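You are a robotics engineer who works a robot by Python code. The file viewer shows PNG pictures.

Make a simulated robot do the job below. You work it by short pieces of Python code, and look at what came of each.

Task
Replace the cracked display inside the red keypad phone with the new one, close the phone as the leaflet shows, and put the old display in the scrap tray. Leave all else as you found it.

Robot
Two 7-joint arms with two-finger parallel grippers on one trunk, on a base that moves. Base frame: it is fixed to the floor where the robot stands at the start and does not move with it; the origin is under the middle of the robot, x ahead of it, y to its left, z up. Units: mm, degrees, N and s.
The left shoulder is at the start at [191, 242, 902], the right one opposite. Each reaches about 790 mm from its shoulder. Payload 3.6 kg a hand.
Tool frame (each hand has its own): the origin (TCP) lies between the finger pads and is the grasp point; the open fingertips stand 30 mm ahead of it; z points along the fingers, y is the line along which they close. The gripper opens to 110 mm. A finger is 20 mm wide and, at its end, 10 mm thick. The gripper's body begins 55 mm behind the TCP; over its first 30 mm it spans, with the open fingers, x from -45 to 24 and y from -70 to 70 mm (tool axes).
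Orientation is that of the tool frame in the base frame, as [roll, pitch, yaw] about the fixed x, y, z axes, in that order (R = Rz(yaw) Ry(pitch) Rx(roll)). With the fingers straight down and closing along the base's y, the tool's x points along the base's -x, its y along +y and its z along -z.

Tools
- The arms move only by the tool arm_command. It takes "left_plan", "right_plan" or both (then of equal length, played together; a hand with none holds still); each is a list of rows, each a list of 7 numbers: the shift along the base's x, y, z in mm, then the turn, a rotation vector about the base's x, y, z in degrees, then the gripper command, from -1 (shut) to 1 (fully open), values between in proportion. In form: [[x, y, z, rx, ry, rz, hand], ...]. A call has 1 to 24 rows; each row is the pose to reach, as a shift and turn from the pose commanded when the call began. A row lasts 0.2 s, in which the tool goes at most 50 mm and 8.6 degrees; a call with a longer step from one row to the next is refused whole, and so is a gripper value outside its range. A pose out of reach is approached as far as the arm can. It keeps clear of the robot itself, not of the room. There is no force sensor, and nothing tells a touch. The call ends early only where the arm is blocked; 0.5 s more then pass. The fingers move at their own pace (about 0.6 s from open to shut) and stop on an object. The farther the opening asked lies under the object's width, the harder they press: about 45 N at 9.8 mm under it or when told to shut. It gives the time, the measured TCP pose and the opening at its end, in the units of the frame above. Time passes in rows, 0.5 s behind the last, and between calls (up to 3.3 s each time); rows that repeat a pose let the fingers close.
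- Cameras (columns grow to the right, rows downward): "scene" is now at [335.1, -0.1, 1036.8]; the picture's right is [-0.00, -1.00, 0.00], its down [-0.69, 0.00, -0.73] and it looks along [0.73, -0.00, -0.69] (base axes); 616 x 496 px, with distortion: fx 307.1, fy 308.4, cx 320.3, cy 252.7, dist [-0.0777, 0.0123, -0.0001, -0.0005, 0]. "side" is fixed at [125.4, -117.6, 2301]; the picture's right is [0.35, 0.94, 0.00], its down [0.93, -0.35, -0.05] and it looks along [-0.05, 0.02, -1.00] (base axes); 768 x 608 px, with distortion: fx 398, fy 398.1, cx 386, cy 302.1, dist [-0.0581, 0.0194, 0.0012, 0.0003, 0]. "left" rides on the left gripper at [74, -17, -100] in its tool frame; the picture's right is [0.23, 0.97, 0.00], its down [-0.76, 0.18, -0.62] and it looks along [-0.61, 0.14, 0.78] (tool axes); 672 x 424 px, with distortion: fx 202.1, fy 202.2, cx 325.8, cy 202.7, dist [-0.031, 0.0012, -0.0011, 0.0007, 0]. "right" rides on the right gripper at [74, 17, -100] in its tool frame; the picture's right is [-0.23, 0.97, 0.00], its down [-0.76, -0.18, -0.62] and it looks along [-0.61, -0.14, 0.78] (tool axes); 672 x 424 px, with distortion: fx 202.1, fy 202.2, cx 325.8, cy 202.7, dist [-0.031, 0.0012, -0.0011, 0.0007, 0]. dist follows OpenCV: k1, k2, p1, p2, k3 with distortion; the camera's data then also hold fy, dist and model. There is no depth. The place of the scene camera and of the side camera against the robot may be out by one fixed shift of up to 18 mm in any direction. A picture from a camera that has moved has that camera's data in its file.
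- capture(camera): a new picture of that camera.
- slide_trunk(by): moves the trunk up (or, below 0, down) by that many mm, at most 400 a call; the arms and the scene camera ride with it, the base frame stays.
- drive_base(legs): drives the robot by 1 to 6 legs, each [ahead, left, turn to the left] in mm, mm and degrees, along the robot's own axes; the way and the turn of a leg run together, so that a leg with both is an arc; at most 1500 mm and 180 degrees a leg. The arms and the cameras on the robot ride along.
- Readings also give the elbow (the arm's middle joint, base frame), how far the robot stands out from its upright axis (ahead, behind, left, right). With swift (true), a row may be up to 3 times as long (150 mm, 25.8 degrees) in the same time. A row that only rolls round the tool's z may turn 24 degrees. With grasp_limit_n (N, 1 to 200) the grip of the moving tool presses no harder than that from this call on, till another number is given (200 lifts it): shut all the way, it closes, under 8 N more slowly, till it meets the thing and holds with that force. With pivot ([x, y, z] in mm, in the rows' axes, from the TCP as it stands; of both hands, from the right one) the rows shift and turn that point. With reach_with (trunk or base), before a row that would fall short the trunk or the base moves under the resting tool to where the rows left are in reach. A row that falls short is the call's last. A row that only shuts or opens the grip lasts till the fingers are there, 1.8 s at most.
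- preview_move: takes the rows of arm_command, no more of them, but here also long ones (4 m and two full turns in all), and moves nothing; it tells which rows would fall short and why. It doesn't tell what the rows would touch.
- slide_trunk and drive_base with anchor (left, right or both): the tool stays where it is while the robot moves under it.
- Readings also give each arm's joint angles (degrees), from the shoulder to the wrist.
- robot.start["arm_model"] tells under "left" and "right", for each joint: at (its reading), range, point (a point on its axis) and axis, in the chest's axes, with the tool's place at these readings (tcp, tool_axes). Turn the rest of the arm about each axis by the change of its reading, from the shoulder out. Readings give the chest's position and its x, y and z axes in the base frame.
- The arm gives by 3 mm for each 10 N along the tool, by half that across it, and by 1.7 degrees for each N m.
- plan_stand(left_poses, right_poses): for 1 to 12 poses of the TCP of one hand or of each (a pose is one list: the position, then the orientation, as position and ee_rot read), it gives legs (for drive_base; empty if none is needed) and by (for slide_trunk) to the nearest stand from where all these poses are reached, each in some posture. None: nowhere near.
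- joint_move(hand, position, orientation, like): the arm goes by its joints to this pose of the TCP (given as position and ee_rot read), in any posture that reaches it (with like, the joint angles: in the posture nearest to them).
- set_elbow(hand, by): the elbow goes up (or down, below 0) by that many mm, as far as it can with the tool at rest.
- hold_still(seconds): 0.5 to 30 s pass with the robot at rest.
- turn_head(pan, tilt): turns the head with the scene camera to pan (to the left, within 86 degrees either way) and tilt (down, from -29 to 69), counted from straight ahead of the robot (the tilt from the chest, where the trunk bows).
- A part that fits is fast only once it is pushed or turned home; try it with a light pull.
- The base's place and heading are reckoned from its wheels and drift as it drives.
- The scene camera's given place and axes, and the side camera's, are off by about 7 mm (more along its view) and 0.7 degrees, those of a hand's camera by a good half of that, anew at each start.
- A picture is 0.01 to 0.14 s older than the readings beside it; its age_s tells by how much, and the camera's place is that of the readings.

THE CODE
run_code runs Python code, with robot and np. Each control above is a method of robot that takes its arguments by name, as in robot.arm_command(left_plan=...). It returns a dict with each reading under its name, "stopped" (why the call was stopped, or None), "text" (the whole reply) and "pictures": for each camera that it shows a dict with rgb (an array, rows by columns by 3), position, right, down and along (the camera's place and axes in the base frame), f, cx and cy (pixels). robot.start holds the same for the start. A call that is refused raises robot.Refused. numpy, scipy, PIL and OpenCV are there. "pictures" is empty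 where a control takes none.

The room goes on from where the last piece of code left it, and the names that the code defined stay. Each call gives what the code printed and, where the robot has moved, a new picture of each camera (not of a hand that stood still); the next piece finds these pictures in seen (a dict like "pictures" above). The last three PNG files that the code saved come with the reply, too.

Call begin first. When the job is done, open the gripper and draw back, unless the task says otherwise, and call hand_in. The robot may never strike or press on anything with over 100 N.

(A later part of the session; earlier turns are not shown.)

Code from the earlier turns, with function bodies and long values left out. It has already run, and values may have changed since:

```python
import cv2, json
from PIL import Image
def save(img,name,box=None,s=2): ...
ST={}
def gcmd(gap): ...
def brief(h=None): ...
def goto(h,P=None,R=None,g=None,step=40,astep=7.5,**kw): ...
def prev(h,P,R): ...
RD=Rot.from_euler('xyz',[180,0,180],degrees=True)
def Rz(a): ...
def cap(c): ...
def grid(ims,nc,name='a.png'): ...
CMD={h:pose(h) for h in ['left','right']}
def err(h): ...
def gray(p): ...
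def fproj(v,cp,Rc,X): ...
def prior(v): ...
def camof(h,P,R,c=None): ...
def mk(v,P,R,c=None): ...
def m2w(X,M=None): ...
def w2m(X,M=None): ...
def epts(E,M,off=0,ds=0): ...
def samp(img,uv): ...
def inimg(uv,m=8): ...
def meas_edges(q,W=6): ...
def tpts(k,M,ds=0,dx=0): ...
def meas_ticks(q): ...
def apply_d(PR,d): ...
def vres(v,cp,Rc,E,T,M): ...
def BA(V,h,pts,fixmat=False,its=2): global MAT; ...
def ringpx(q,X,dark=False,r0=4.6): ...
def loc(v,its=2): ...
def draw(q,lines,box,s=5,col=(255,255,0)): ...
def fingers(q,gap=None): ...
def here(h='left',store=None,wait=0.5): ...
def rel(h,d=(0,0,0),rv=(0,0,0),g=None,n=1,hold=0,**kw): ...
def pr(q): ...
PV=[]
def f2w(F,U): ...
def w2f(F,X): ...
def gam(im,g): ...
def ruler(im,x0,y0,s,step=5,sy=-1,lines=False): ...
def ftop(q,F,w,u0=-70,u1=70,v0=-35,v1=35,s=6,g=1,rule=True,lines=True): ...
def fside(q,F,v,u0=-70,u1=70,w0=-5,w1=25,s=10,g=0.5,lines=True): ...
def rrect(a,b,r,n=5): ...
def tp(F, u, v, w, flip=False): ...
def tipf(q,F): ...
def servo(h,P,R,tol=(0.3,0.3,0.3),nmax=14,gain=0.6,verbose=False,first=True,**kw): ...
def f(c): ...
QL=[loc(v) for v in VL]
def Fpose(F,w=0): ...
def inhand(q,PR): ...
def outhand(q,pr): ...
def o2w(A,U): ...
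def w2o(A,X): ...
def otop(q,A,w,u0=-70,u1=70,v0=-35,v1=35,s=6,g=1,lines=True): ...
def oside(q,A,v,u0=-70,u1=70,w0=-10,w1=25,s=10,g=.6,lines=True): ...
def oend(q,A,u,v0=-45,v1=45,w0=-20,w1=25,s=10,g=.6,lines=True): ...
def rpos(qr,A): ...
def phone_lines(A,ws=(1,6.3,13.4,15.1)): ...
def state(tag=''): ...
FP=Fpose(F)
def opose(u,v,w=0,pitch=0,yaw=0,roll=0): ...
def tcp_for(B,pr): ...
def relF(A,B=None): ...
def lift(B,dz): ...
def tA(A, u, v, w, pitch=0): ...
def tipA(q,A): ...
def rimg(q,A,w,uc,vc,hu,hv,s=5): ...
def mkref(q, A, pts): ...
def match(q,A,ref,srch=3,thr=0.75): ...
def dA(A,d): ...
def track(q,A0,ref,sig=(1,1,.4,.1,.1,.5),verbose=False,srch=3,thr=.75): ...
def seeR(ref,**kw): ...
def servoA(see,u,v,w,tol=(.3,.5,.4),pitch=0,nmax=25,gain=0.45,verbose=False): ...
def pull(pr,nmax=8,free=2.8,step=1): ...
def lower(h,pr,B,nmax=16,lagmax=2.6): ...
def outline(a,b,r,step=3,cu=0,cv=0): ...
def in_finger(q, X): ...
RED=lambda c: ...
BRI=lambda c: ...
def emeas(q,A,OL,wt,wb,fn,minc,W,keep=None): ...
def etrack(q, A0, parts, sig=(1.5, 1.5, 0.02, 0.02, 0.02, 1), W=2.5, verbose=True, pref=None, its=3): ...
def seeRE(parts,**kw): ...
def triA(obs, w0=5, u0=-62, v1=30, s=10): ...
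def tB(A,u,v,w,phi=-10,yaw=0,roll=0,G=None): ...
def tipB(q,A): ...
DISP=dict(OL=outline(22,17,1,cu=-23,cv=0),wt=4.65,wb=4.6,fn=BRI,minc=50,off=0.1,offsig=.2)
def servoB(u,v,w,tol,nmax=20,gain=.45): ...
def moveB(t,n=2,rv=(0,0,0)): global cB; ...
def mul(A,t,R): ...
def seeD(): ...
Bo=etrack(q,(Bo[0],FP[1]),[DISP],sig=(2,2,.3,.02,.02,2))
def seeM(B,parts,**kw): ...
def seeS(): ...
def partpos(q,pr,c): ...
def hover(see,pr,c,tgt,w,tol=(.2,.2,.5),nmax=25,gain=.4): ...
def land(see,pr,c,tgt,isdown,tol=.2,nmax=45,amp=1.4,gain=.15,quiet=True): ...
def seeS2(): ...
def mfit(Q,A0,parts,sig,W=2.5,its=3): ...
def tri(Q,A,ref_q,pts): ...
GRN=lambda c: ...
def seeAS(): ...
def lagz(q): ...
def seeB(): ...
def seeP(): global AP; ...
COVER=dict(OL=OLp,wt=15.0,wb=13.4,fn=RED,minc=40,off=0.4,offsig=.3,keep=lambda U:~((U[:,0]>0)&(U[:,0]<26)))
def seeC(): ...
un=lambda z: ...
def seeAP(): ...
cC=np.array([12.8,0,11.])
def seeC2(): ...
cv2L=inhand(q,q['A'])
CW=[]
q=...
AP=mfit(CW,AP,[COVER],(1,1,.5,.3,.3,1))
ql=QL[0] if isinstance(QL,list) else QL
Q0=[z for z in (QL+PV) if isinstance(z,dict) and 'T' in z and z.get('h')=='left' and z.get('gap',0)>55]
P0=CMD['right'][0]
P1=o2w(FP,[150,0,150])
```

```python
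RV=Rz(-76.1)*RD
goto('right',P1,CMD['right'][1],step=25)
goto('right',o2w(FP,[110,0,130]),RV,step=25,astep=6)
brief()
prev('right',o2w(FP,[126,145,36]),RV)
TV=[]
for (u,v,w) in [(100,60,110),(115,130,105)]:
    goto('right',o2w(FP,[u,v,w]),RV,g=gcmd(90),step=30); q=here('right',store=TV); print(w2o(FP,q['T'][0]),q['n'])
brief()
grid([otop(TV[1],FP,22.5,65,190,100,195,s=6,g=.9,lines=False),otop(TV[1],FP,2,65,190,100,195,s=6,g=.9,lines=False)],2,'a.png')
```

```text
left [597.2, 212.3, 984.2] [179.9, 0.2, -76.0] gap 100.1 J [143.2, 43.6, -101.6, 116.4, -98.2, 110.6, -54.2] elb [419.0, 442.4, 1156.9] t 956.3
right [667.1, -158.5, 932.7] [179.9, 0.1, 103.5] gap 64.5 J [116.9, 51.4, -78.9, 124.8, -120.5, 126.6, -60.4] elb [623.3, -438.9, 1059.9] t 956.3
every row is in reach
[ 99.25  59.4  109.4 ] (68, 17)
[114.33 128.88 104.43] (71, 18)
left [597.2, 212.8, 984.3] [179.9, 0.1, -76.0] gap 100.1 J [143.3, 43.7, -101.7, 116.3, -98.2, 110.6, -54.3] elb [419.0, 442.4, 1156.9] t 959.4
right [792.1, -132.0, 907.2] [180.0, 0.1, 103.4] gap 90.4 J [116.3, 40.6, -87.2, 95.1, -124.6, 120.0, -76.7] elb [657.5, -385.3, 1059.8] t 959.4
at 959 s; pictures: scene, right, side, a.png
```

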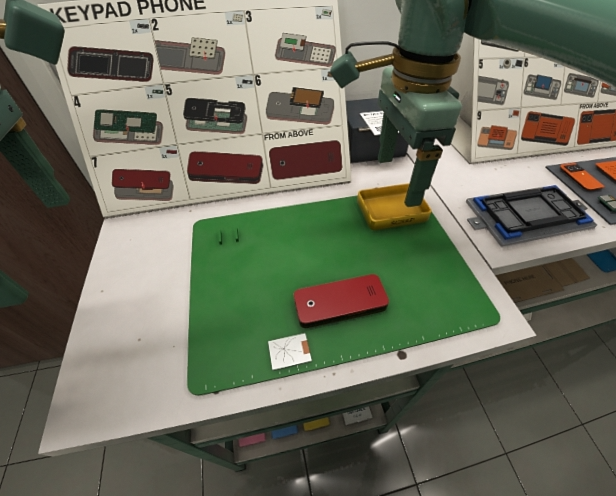

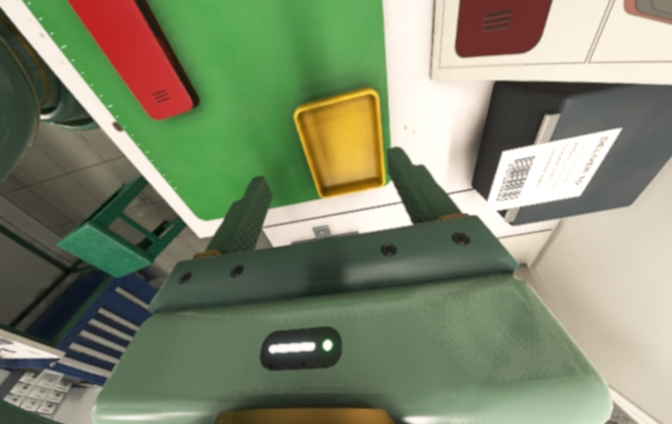

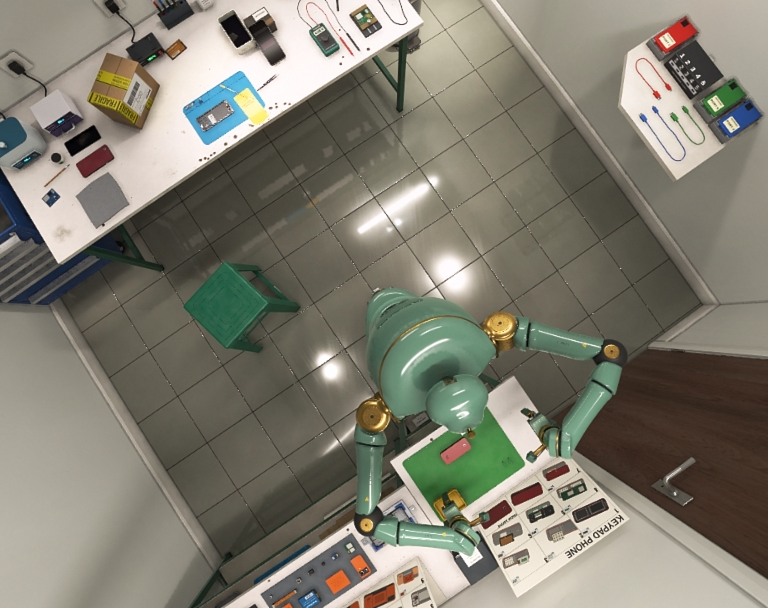

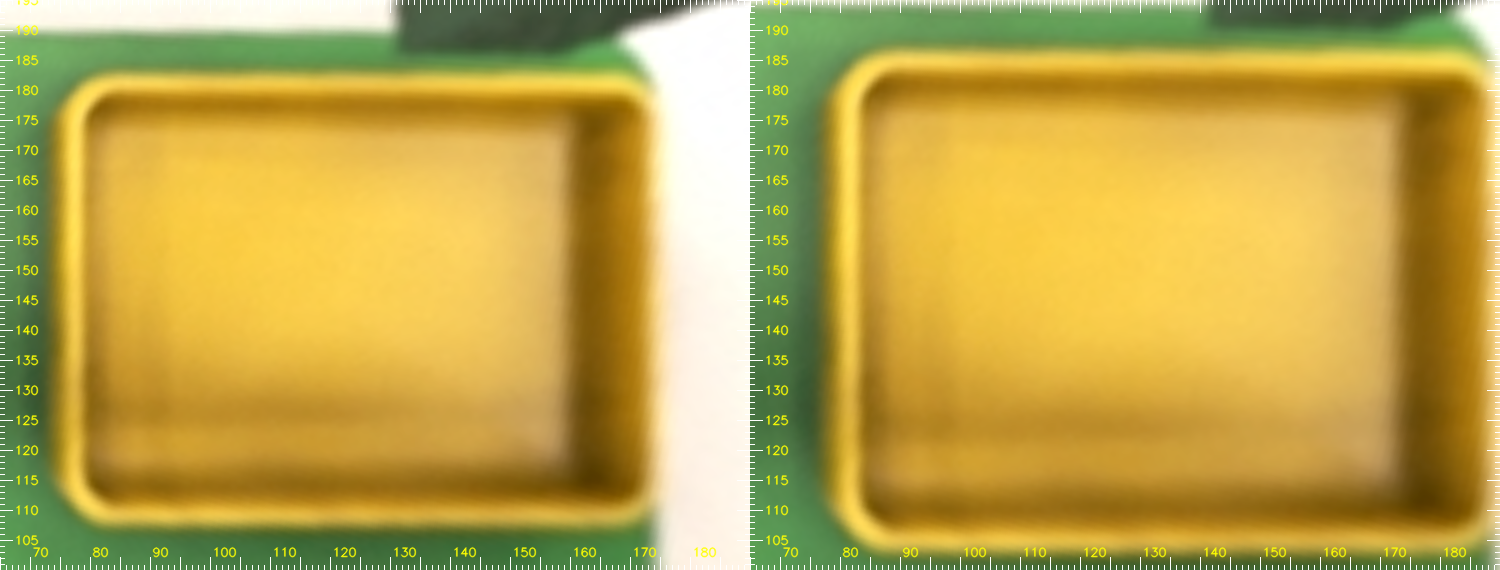

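```python
print({k:(v if k!='OL' else (v[0].min(0),v[0].max(0))) for k,v in DISP.items()}, relF(Bo))
def tAr(A,u,v,w):
    R=A[1]*RD
    return o2w(A,[u,v,w])-R.apply([0,0,30]),R
print((tAr(FP,0,0,0)[1]*RV.inv()).as_rotvec(degrees=True))
prev('right',o2w(FP,[-74.6,-48.3,90]),RV)
goto('right',o2w(FP,[40,20,110]),RV,step=35)
OV=[]
for (u,v,w) in [(-60,-35,85),(-74.6,-48.3,58)]:
    goto('right',o2w(FP,[u,v,w]),RV,g=gcmd(60),step=25); q=here('right',store=OV); print(w2o(FP,q['T'][0]),q['n'])
brief()
grid([otop(z,FP,2.4,-115,-35,-80,-10,s=8,g=1,lines=False) for z in OV],2,'a.png')
```

```text
{'OL': (array([-45., -17.]), array([-1., 17.])), 'wt': 4.65, 'wb': 4.6, 'fn': <function <lambda> at 0x7f94f4f807c0>, 'minc': 50, 'off': 0.1, 'offsig': 0.2} [-51.6  -48.32  -1.79  -0.    -0.     0.66]
[0. 0. 0.]
every row is in reach
[-59.35 -34.4   84.13] (73, 16)
[-75.59 -48.48  57.82] (62, 10)
left [598.0, 214.3, 984.1] [179.9, 0.1, -76.0] gap 100.1 J [143.6, 43.7, -101.5, 116.3, -98.1, 110.8, -54.3] elb [422.1, 443.7, 1160.2] t 964.3
right [574.2, 9.7, 860.2] [179.9, -0.2, 103.4] gap 60.2 J [105.8, 16.5, -81.4, 122.4, -130.1, 121.2, -26.6] elb [681.7, -254.8, 1009.5] t 964.3
at 964 s; pictures: scene, right, side, a.png
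```

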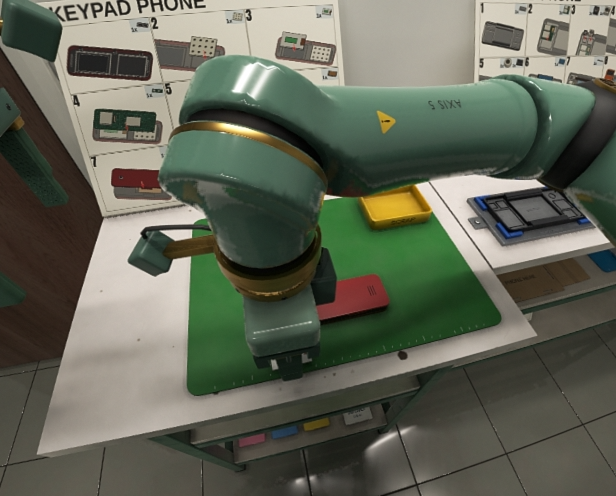

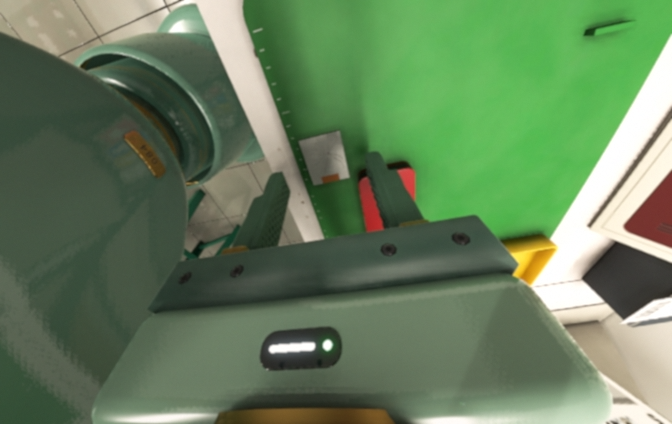

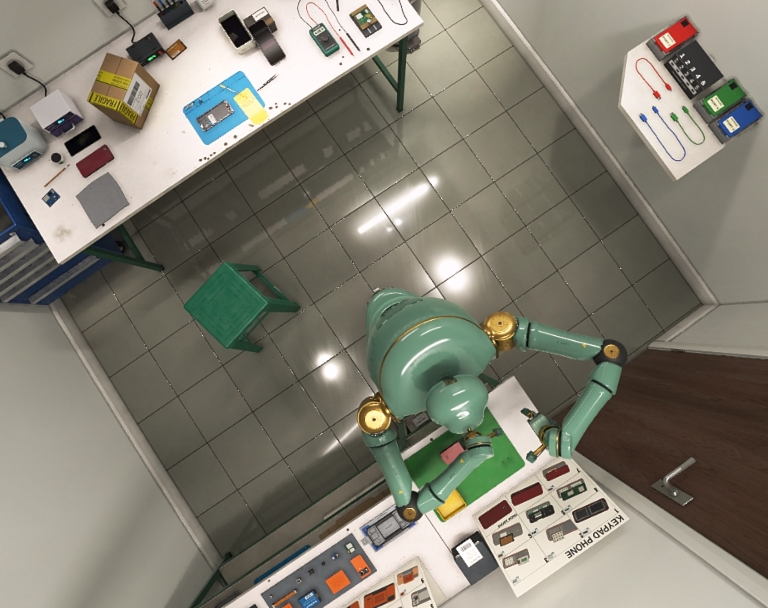

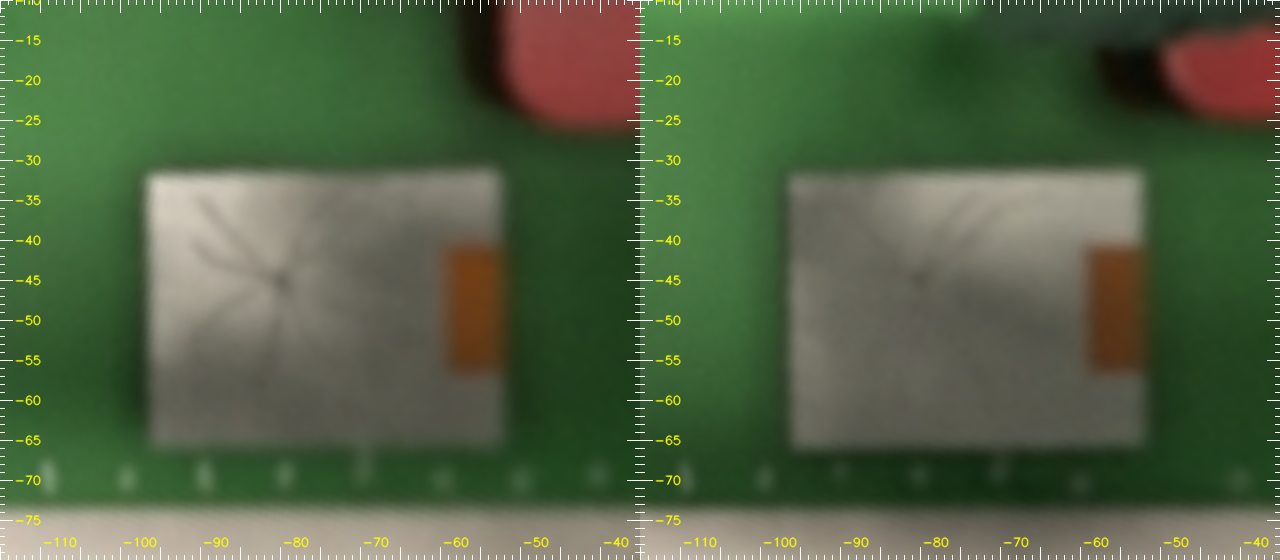

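```python
Do=opose(-74.4,-48.5,0,yaw=0.6)
goto('right',*tAr(Do,0,0,10),g=gcmd(45),step=10)
q=servo('right',*tAr(Do,0,0,4),tol=(.8,.7,.6))
q=servo('right',*tAr(Do,0,0,0.4),tol=(.9,.7,.3),first=False,nmax=14)
print('tips',w2o(Do,q['T'][0]+q['T'][1].apply([0,0,30])))
rel('right',g=gcmd(40),hold=1)
rel('right',g=-1,hold=7,grasp_limit_n=10)
q=here('right'); print('tips',w2o(Do,q['T'][0]+q['T'][1].apply([0,0,30])),ST['right_finger_gap'])
grid([otop(q,Do,2.4,-40,40,-35,35,s=8,g=.8,lines=False)],1,'a.png')
```

```text
servo 1 left over [ 0.33 -0.53  0.3 ] [-0.19 -0.1   0.28] (49, 9) cmd-true [-0.92 -0.98  0.61]
servo 2 left over [-0.33 -0.52  0.05] [-0.16 -0.18  0.3 ] (47, 9) cmd-true [-1.03 -1.55  0.76]
tips [-0.43  0.45  0.35]
tips [-0.81  1.18  0.7 ] 33.2
at 974 s; pictures: scene, right, side, a.png
```

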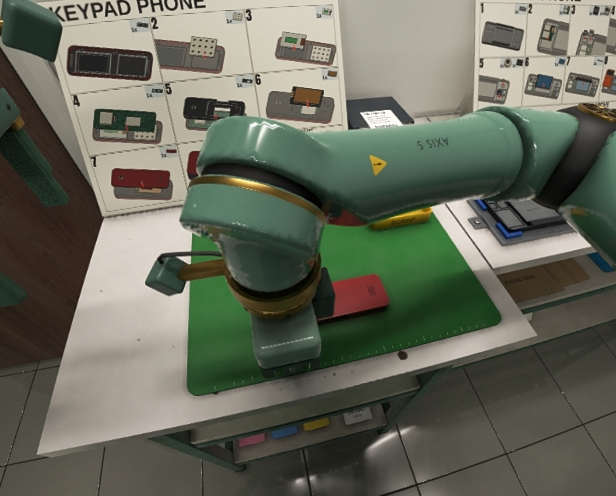

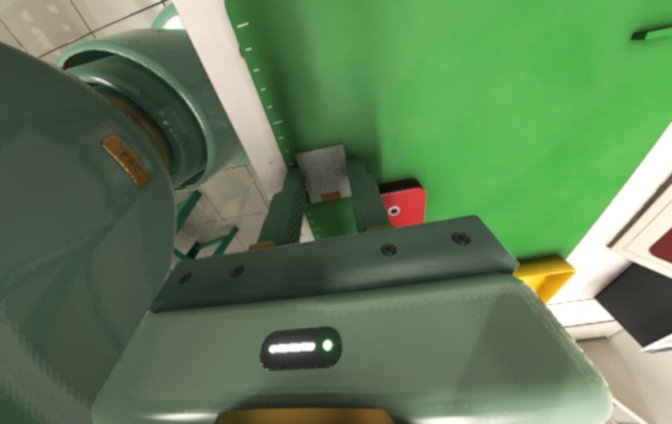

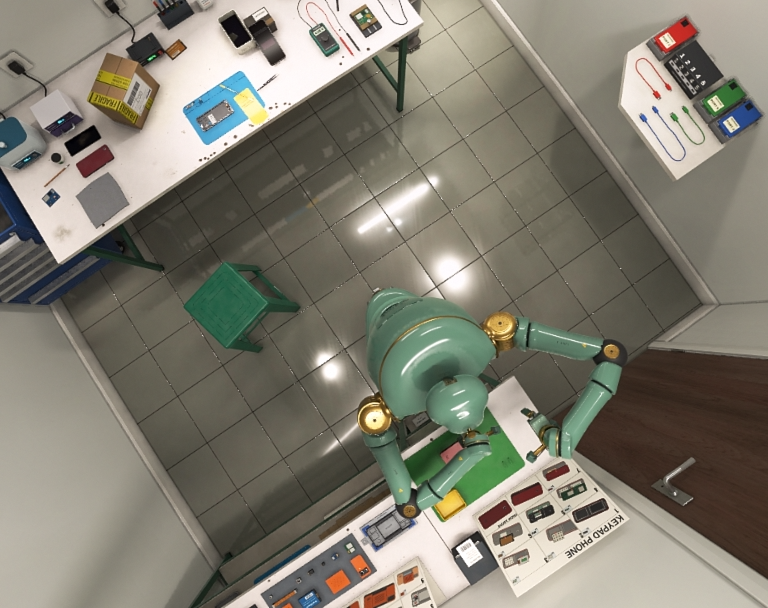

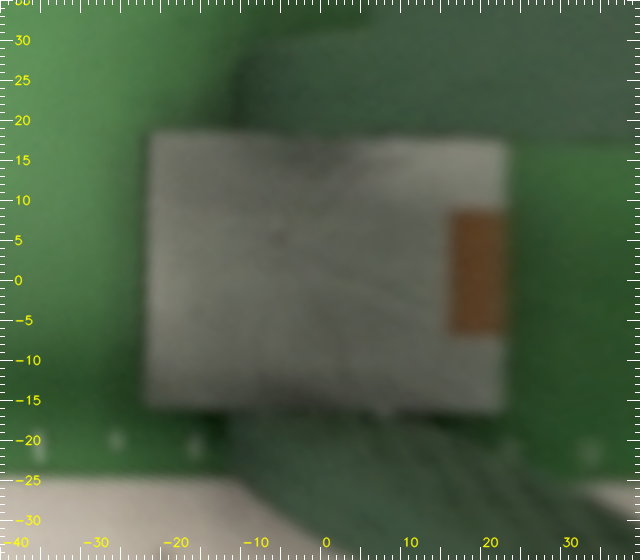

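```python
q0=q
rel('right',[0,0,4],n=4); q1=here('right'); print(ST['right_finger_gap'])
assert ST['right_finger_gap']>32
rel('right',[0,0,30],n=6); q2=here('right'); print(ST['right_finger_gap'])
grid([cv2.resize(gam(z['rgb'],.7)[130:220,280:370],None,fx=5,fy=5,interpolation=cv2.INTER_CUBIC) for z in (q0,q1,q2)],3,'a.png')
RT=Rz(-28)*RD
prev('right',o2w(FP,[126,145.3,33]),RT)
```

```text
33.2
33.2
every row is in reach
at 978 s; pictures: scene, right, side, a.png
```

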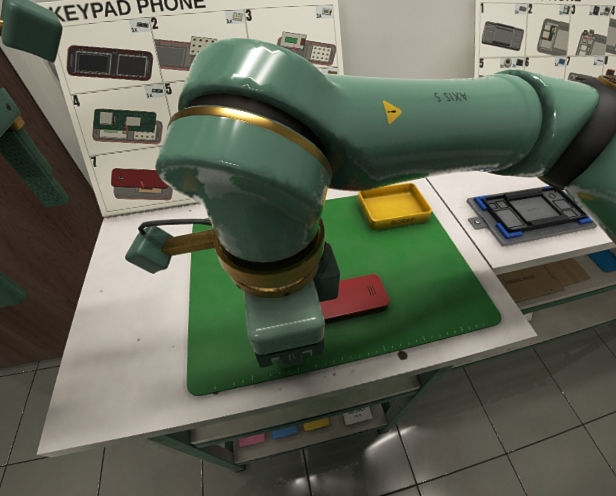

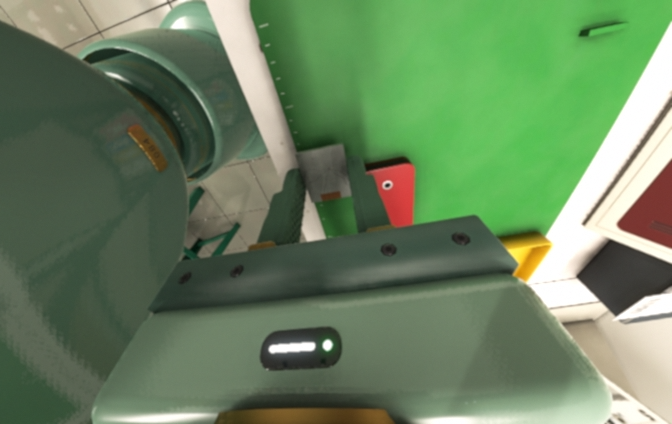

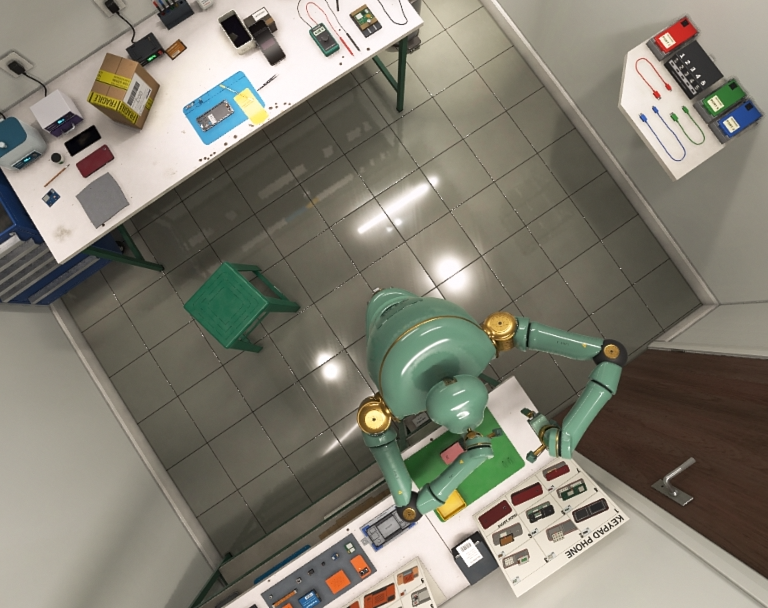

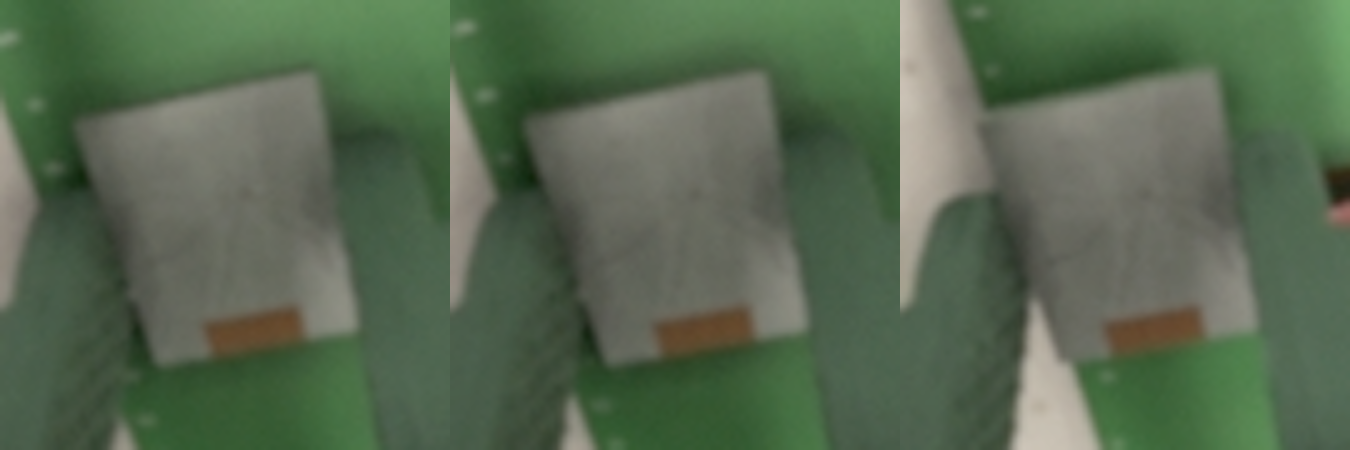

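```python
goto('right',o2w(FP,[20,60,72]),RV,step=15)
assert ST['right_finger_gap']>32
goto('right',o2w(FP,[125,145.3,70]),RT,step=14,astep=5)
q=here('right'); print(w2o(FP,q['T'][0]),q['n'],q['sd'],ST['right_finger_gap']); brief()
grid([otop(q,FP,22.5,65,190,100,195,s=6,g=.9,lines=False)],1,'a.png')
```

```text
[123.44 145.04  68.9 ] (51, 2) [0.19 0.26 0.21 0.07 0.07 0.06] 33.2
left [598.1, 214.3, 984.0] [179.9, 0.1, -76.0] gap 100.1 J [143.8, 43.7, -101.4, 116.3, -98.0, 111.0, -54.4] elb [421.7, 443.1, 1153.4] t 983.0
right [810.4, -136.7, 872.1] [-179.8, -0.1, 151.5] gap 33.2 J [117.9, 40.3, -95.5, 91.9, -118.6, 109.9, -123.0] elb [656.1, -383.6, 1058.5] t 983.0
at 983 s; pictures: scene, right, side, a.png
```

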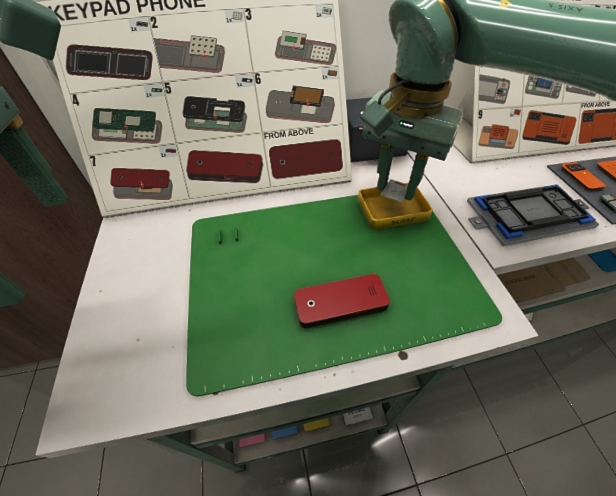

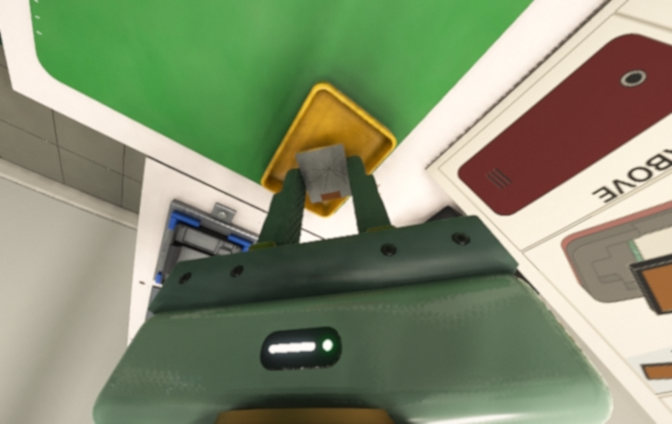

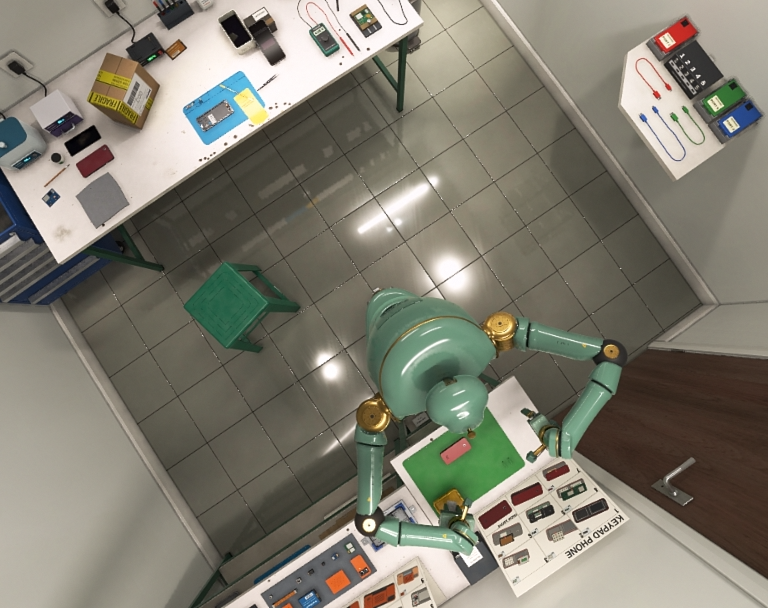

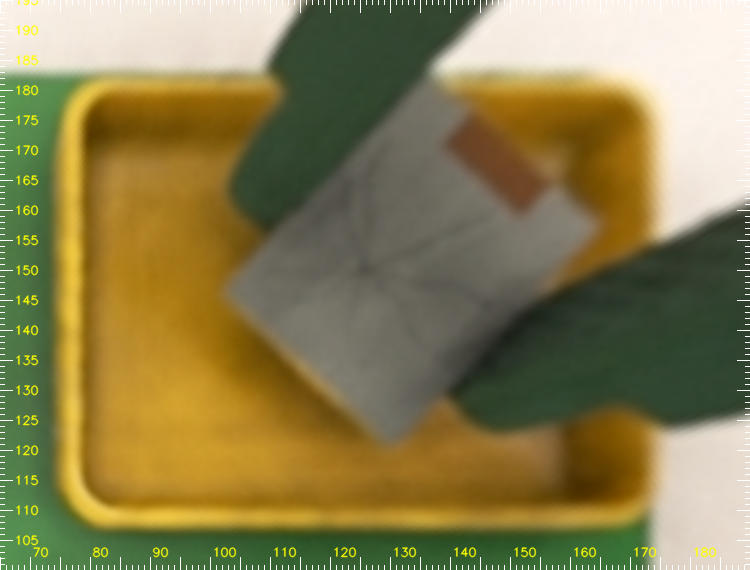

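```python
def tipR(q): return w2o(FP,q['T'][0]+q['T'][1].apply([0,0,30]))
rel('right',FP[1].apply([0.8,-0.4,-14]),n=3); q=here('right'); print(tipR(q))
rel('right',[0,0,-(tipR(q)[2]-8)],n=5); q=here('right'); l0=(q['T'][0]-CMD['right'][0])[2]; print(tipR(q),l0)
qa=q
for k in range(9):
    zp=tipR(q)[2]; rel('right',[0,0,-1.0]); q=here('right'); l=(q['T'][0]-CMD['right'][0])[2]-l0; print(tipR(q),round(l,2),ST['right_finger_gap'])
    if l>1.5 or tipR(q)[2]<1.5: break
grid([cv2.resize(gam(z['rgb'],.8)[80:240,240:410],None,fx=4,fy=4,interpolation=cv2.INTER_CUBIC) for z in (qa,q)],2,'a.png')
```

```text
[125.12 144.5   25.42]
[124.76 145.58   7.36] -1.226956911948946
[125.79 144.99   6.55] 0.19 33.2
[125.32 145.31   5.18] -0.17 33.2
[125.44 144.96   4.36] 0.0 33.2
[124.66 144.47   4.25] 0.89 33.2
[124.59 144.65   4.22] 1.87 33.2
at 991 s; pictures: scene, right, side, a.png
```

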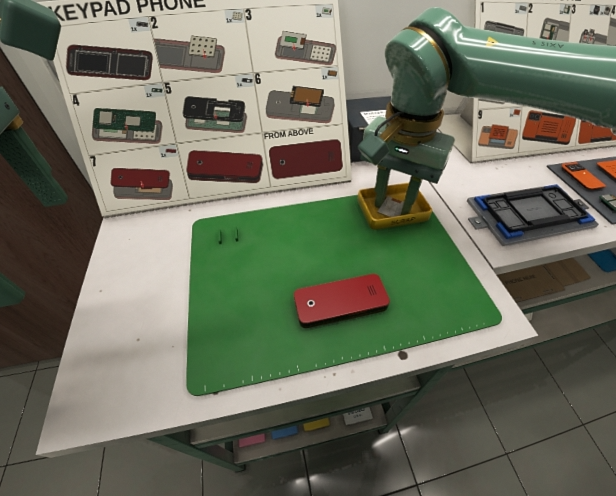

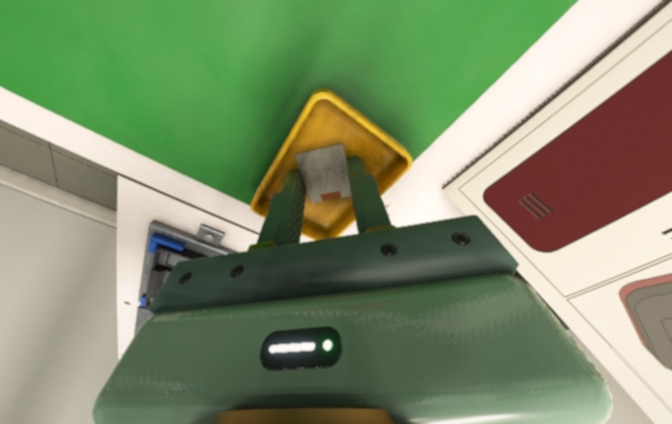

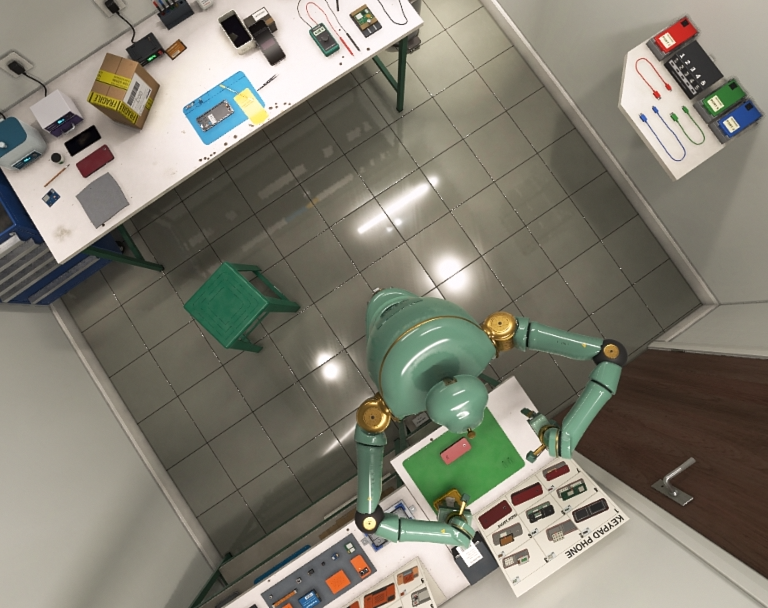

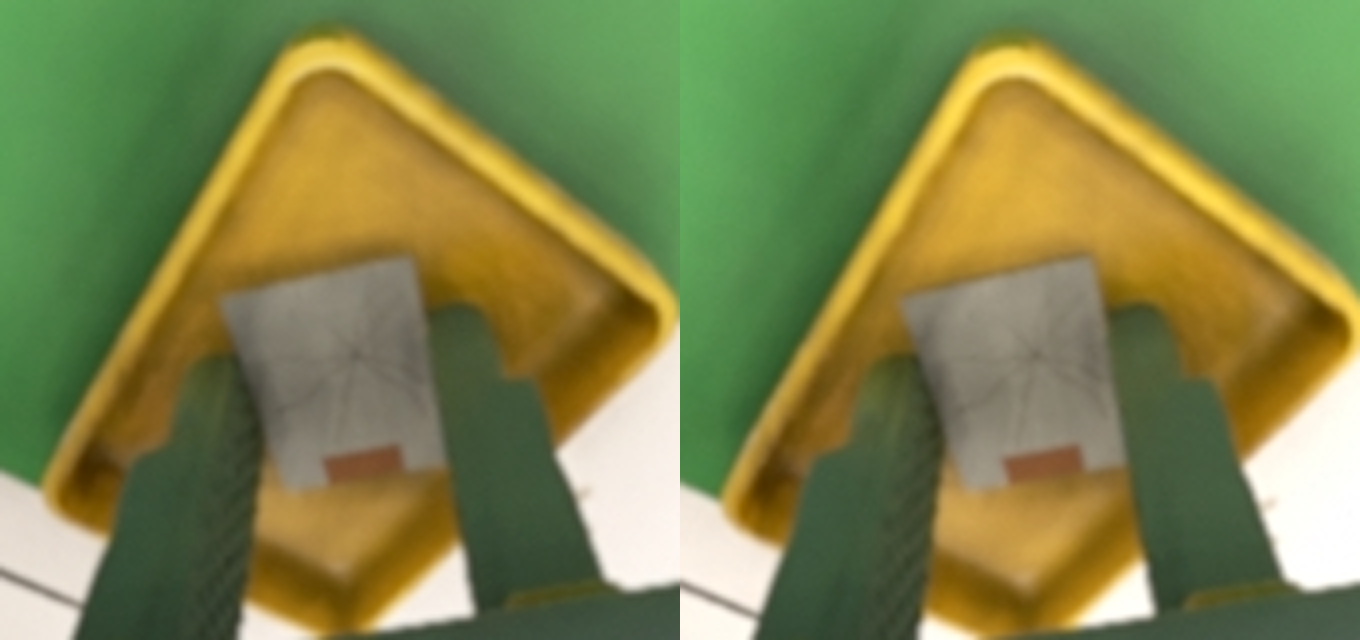

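```python
rel('right',[0,0,1.3])
rel('right',g=gcmd(39),hold=4); print(ST['right_finger_gap'])
rel('right',[0,0,8],n=3); rel('right',[0,0,45],n=4)
goto('right',o2w(FP,[115,130,105]),RV,g=1,step=20)
q=here('right')
grid([otop(q,FP,6,65,190,100,195,s=6,g=.9,lines=False),otop(TV[1],FP,6,65,190,100,195,s=6,g=.9,lines=False)],2,'a.png')
brief()
```

```text
39.2
left [598.1, 214.3, 984.1] [179.9, 0.1, -76.0] gap 100.1 J [143.6, 43.7, -101.5, 116.3, -98.1, 110.8, -54.3] elb [421.3, 443.3, 1155.3] t 997.4
right [793.3, -131.7, 906.5] [-179.6, -0.2, 103.8] gap 109.8 J [117.4, 40.5, -88.3, 94.6, -123.0, 119.3, -77.0] elb [657.8, -384.0, 1062.2] t 997.4
at 997 s; pictures: scene, right, side, a.png
```

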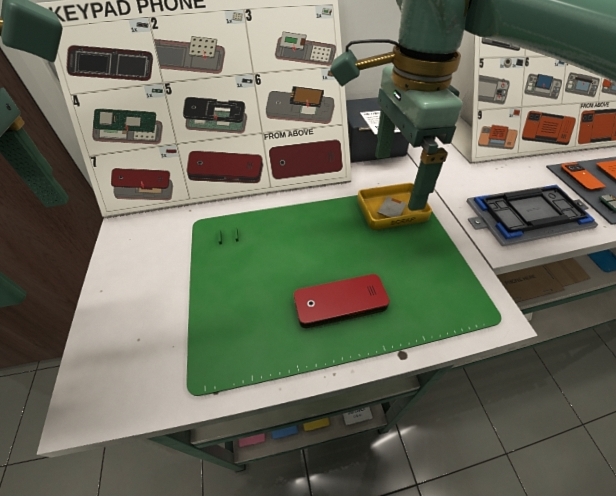

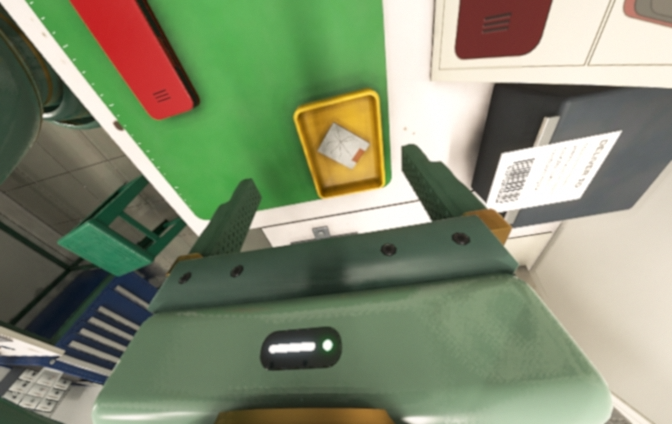

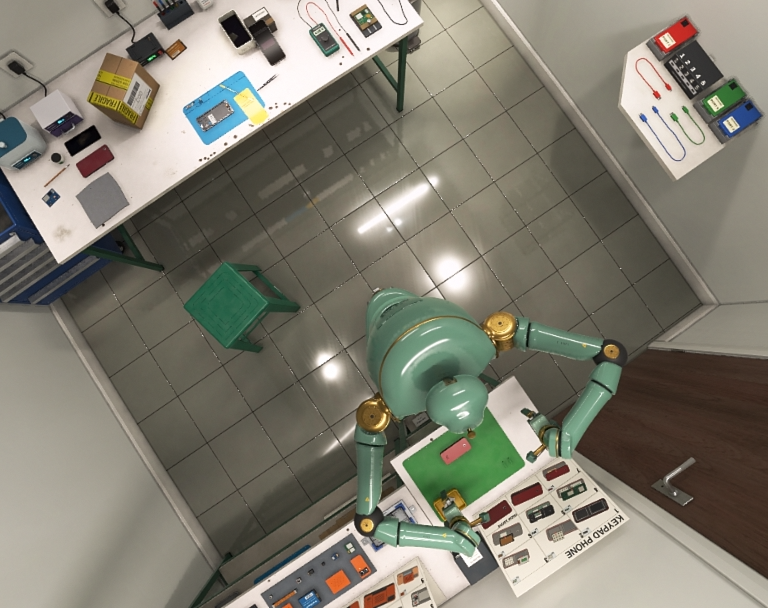

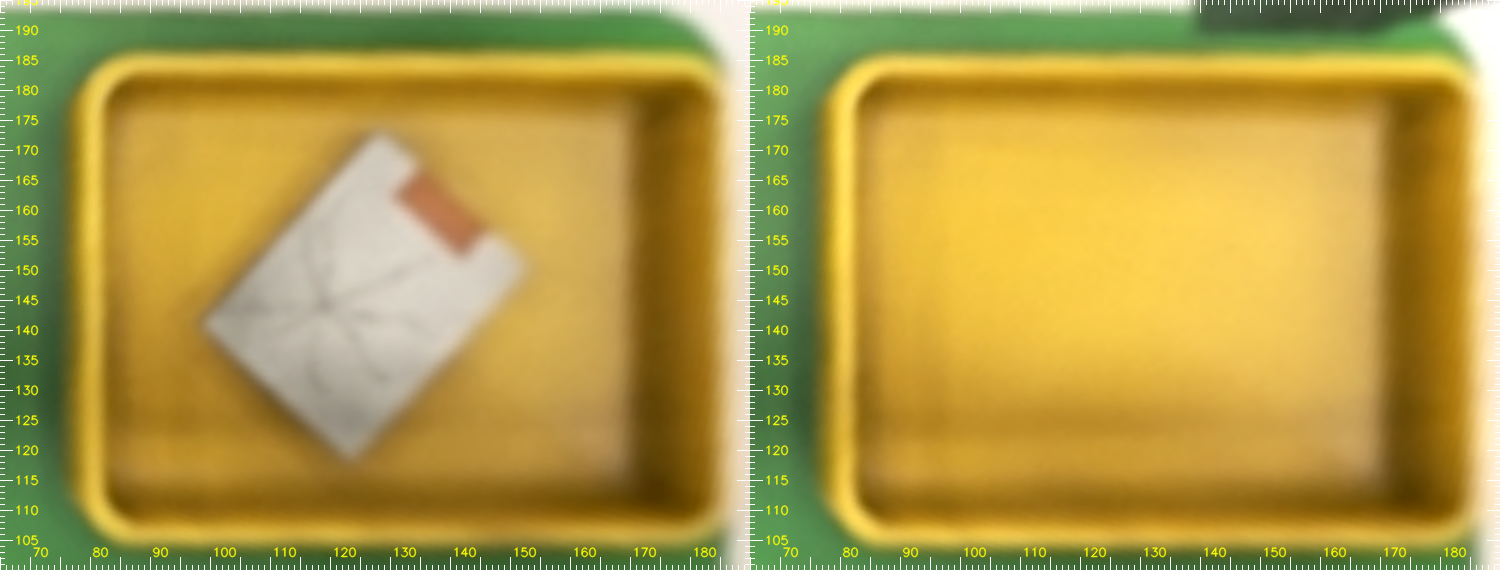

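```python
FVs=[]
for (u,v,w) in [(40,95,95),(20,0,105)]:
    goto('right',o2w(FP,[u,v,w]),RV,step=30); q=here('right',store=FVs)
Af=mfit(FVs,AP,[COVER],(1,1,.5,.3,.3,1)); print(relF(Af,AP))
goto('right',o2w(FP,[230,-30,190]),RV,g=1,step=35)
goto('left',*tA(FP,-270,0,165),g=1)
r=robot.hold_still(seconds=2); brief()
s=cap('scene'); save(s['rgb'],'a.png',(60,80,560,420),s=2.6)
grid([oside(FVs[0],AP,23.7,-62,62,-4,22,s=9,lines=False)],1,'b.png')
```

```text
mfit [-1.45 -0.79 -0.22 -0.36  0.21  0.39] off [0.38] n 109 mad 0.09
[-0.12 -0.01  0.02 -0.33  0.18 -0.18]
left [577.3, 209.6, 1001.3] [179.8, 0.1, -76.0] gap 110.3 J [146.0, 45.0, -99.7, 119.0, -96.2, 113.1, -53.3] elb [408.3, 444.8, 1165.6] t 1003.4
right [663.2, -283.2, 992.1] [-179.6, -0.2, 103.8] gap 109.8 J [133.9, 72.4, -85.0, 123.6, -120.9, 140.9, -90.2] elb [539.5, -520.1, 1073.9] t 1003.4
at 1005 s; pictures: scene, right, left, side, a.png, b.png
```

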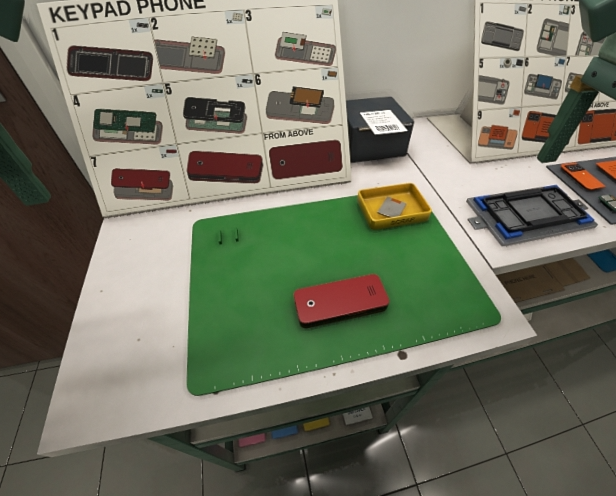

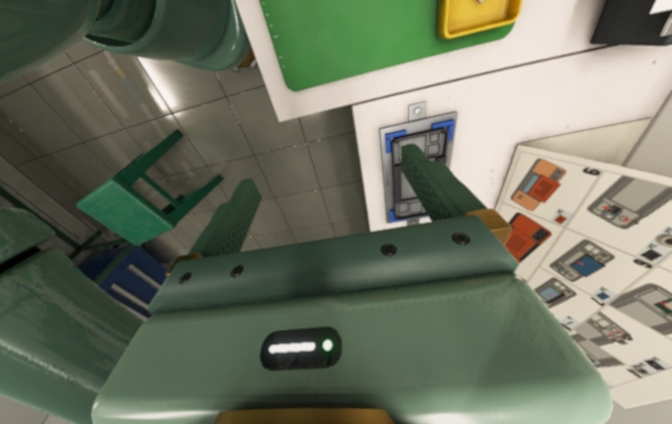

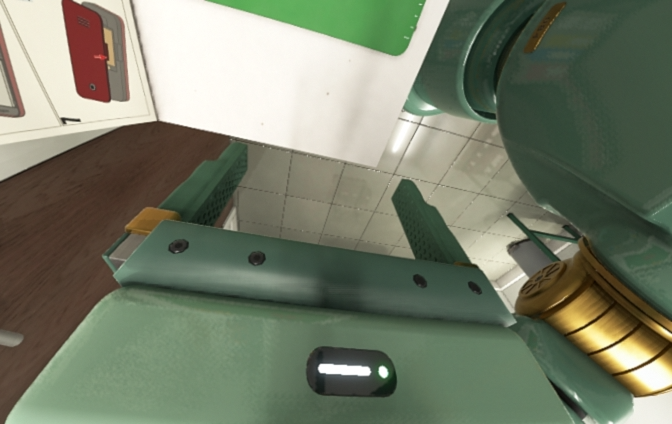

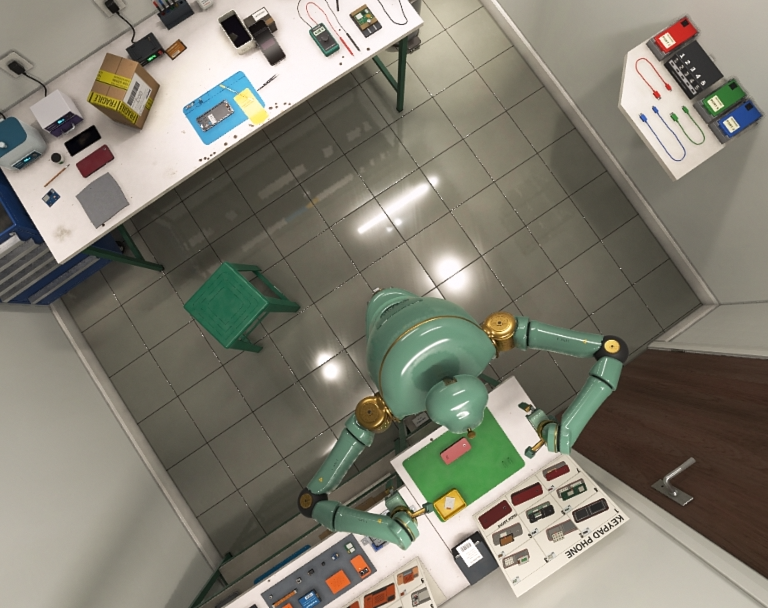

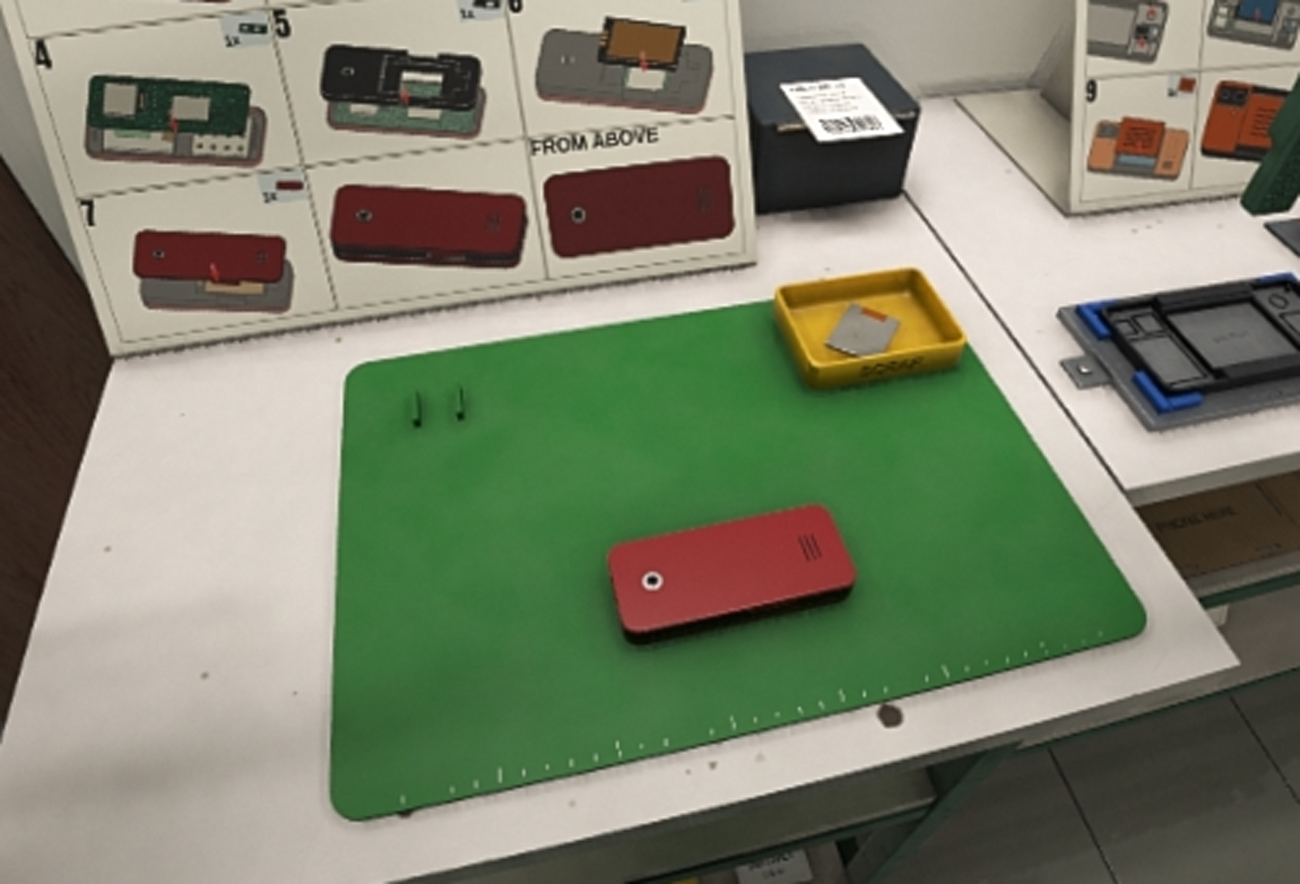

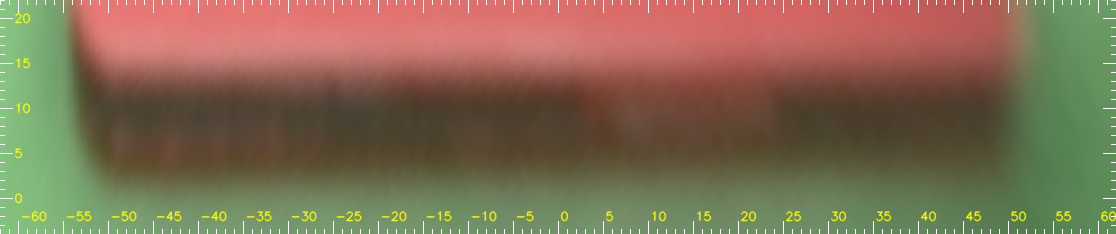

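```python
a=robot.start['pictures']['side']['rgb']; b=cap('side')['rgb']
grid([cv2.resize(z[330:608,200:680],None,fx=2.4,fy=2.4,interpolation=cv2.INTER_CUBIC) for z in (a,b)],1,'a.png')
d=np.abs(cv2.GaussianBlur(a,(5,5),0).astype(int)-cv2.GaussianBlur(b,(5,5),0).astype(int)).max(2)
Image.fromarray(np.clip(d*3,0,255).astype(np.uint8)).save('b.png')
```

```text
at 1005 s; pictures: a.png, b.png
```

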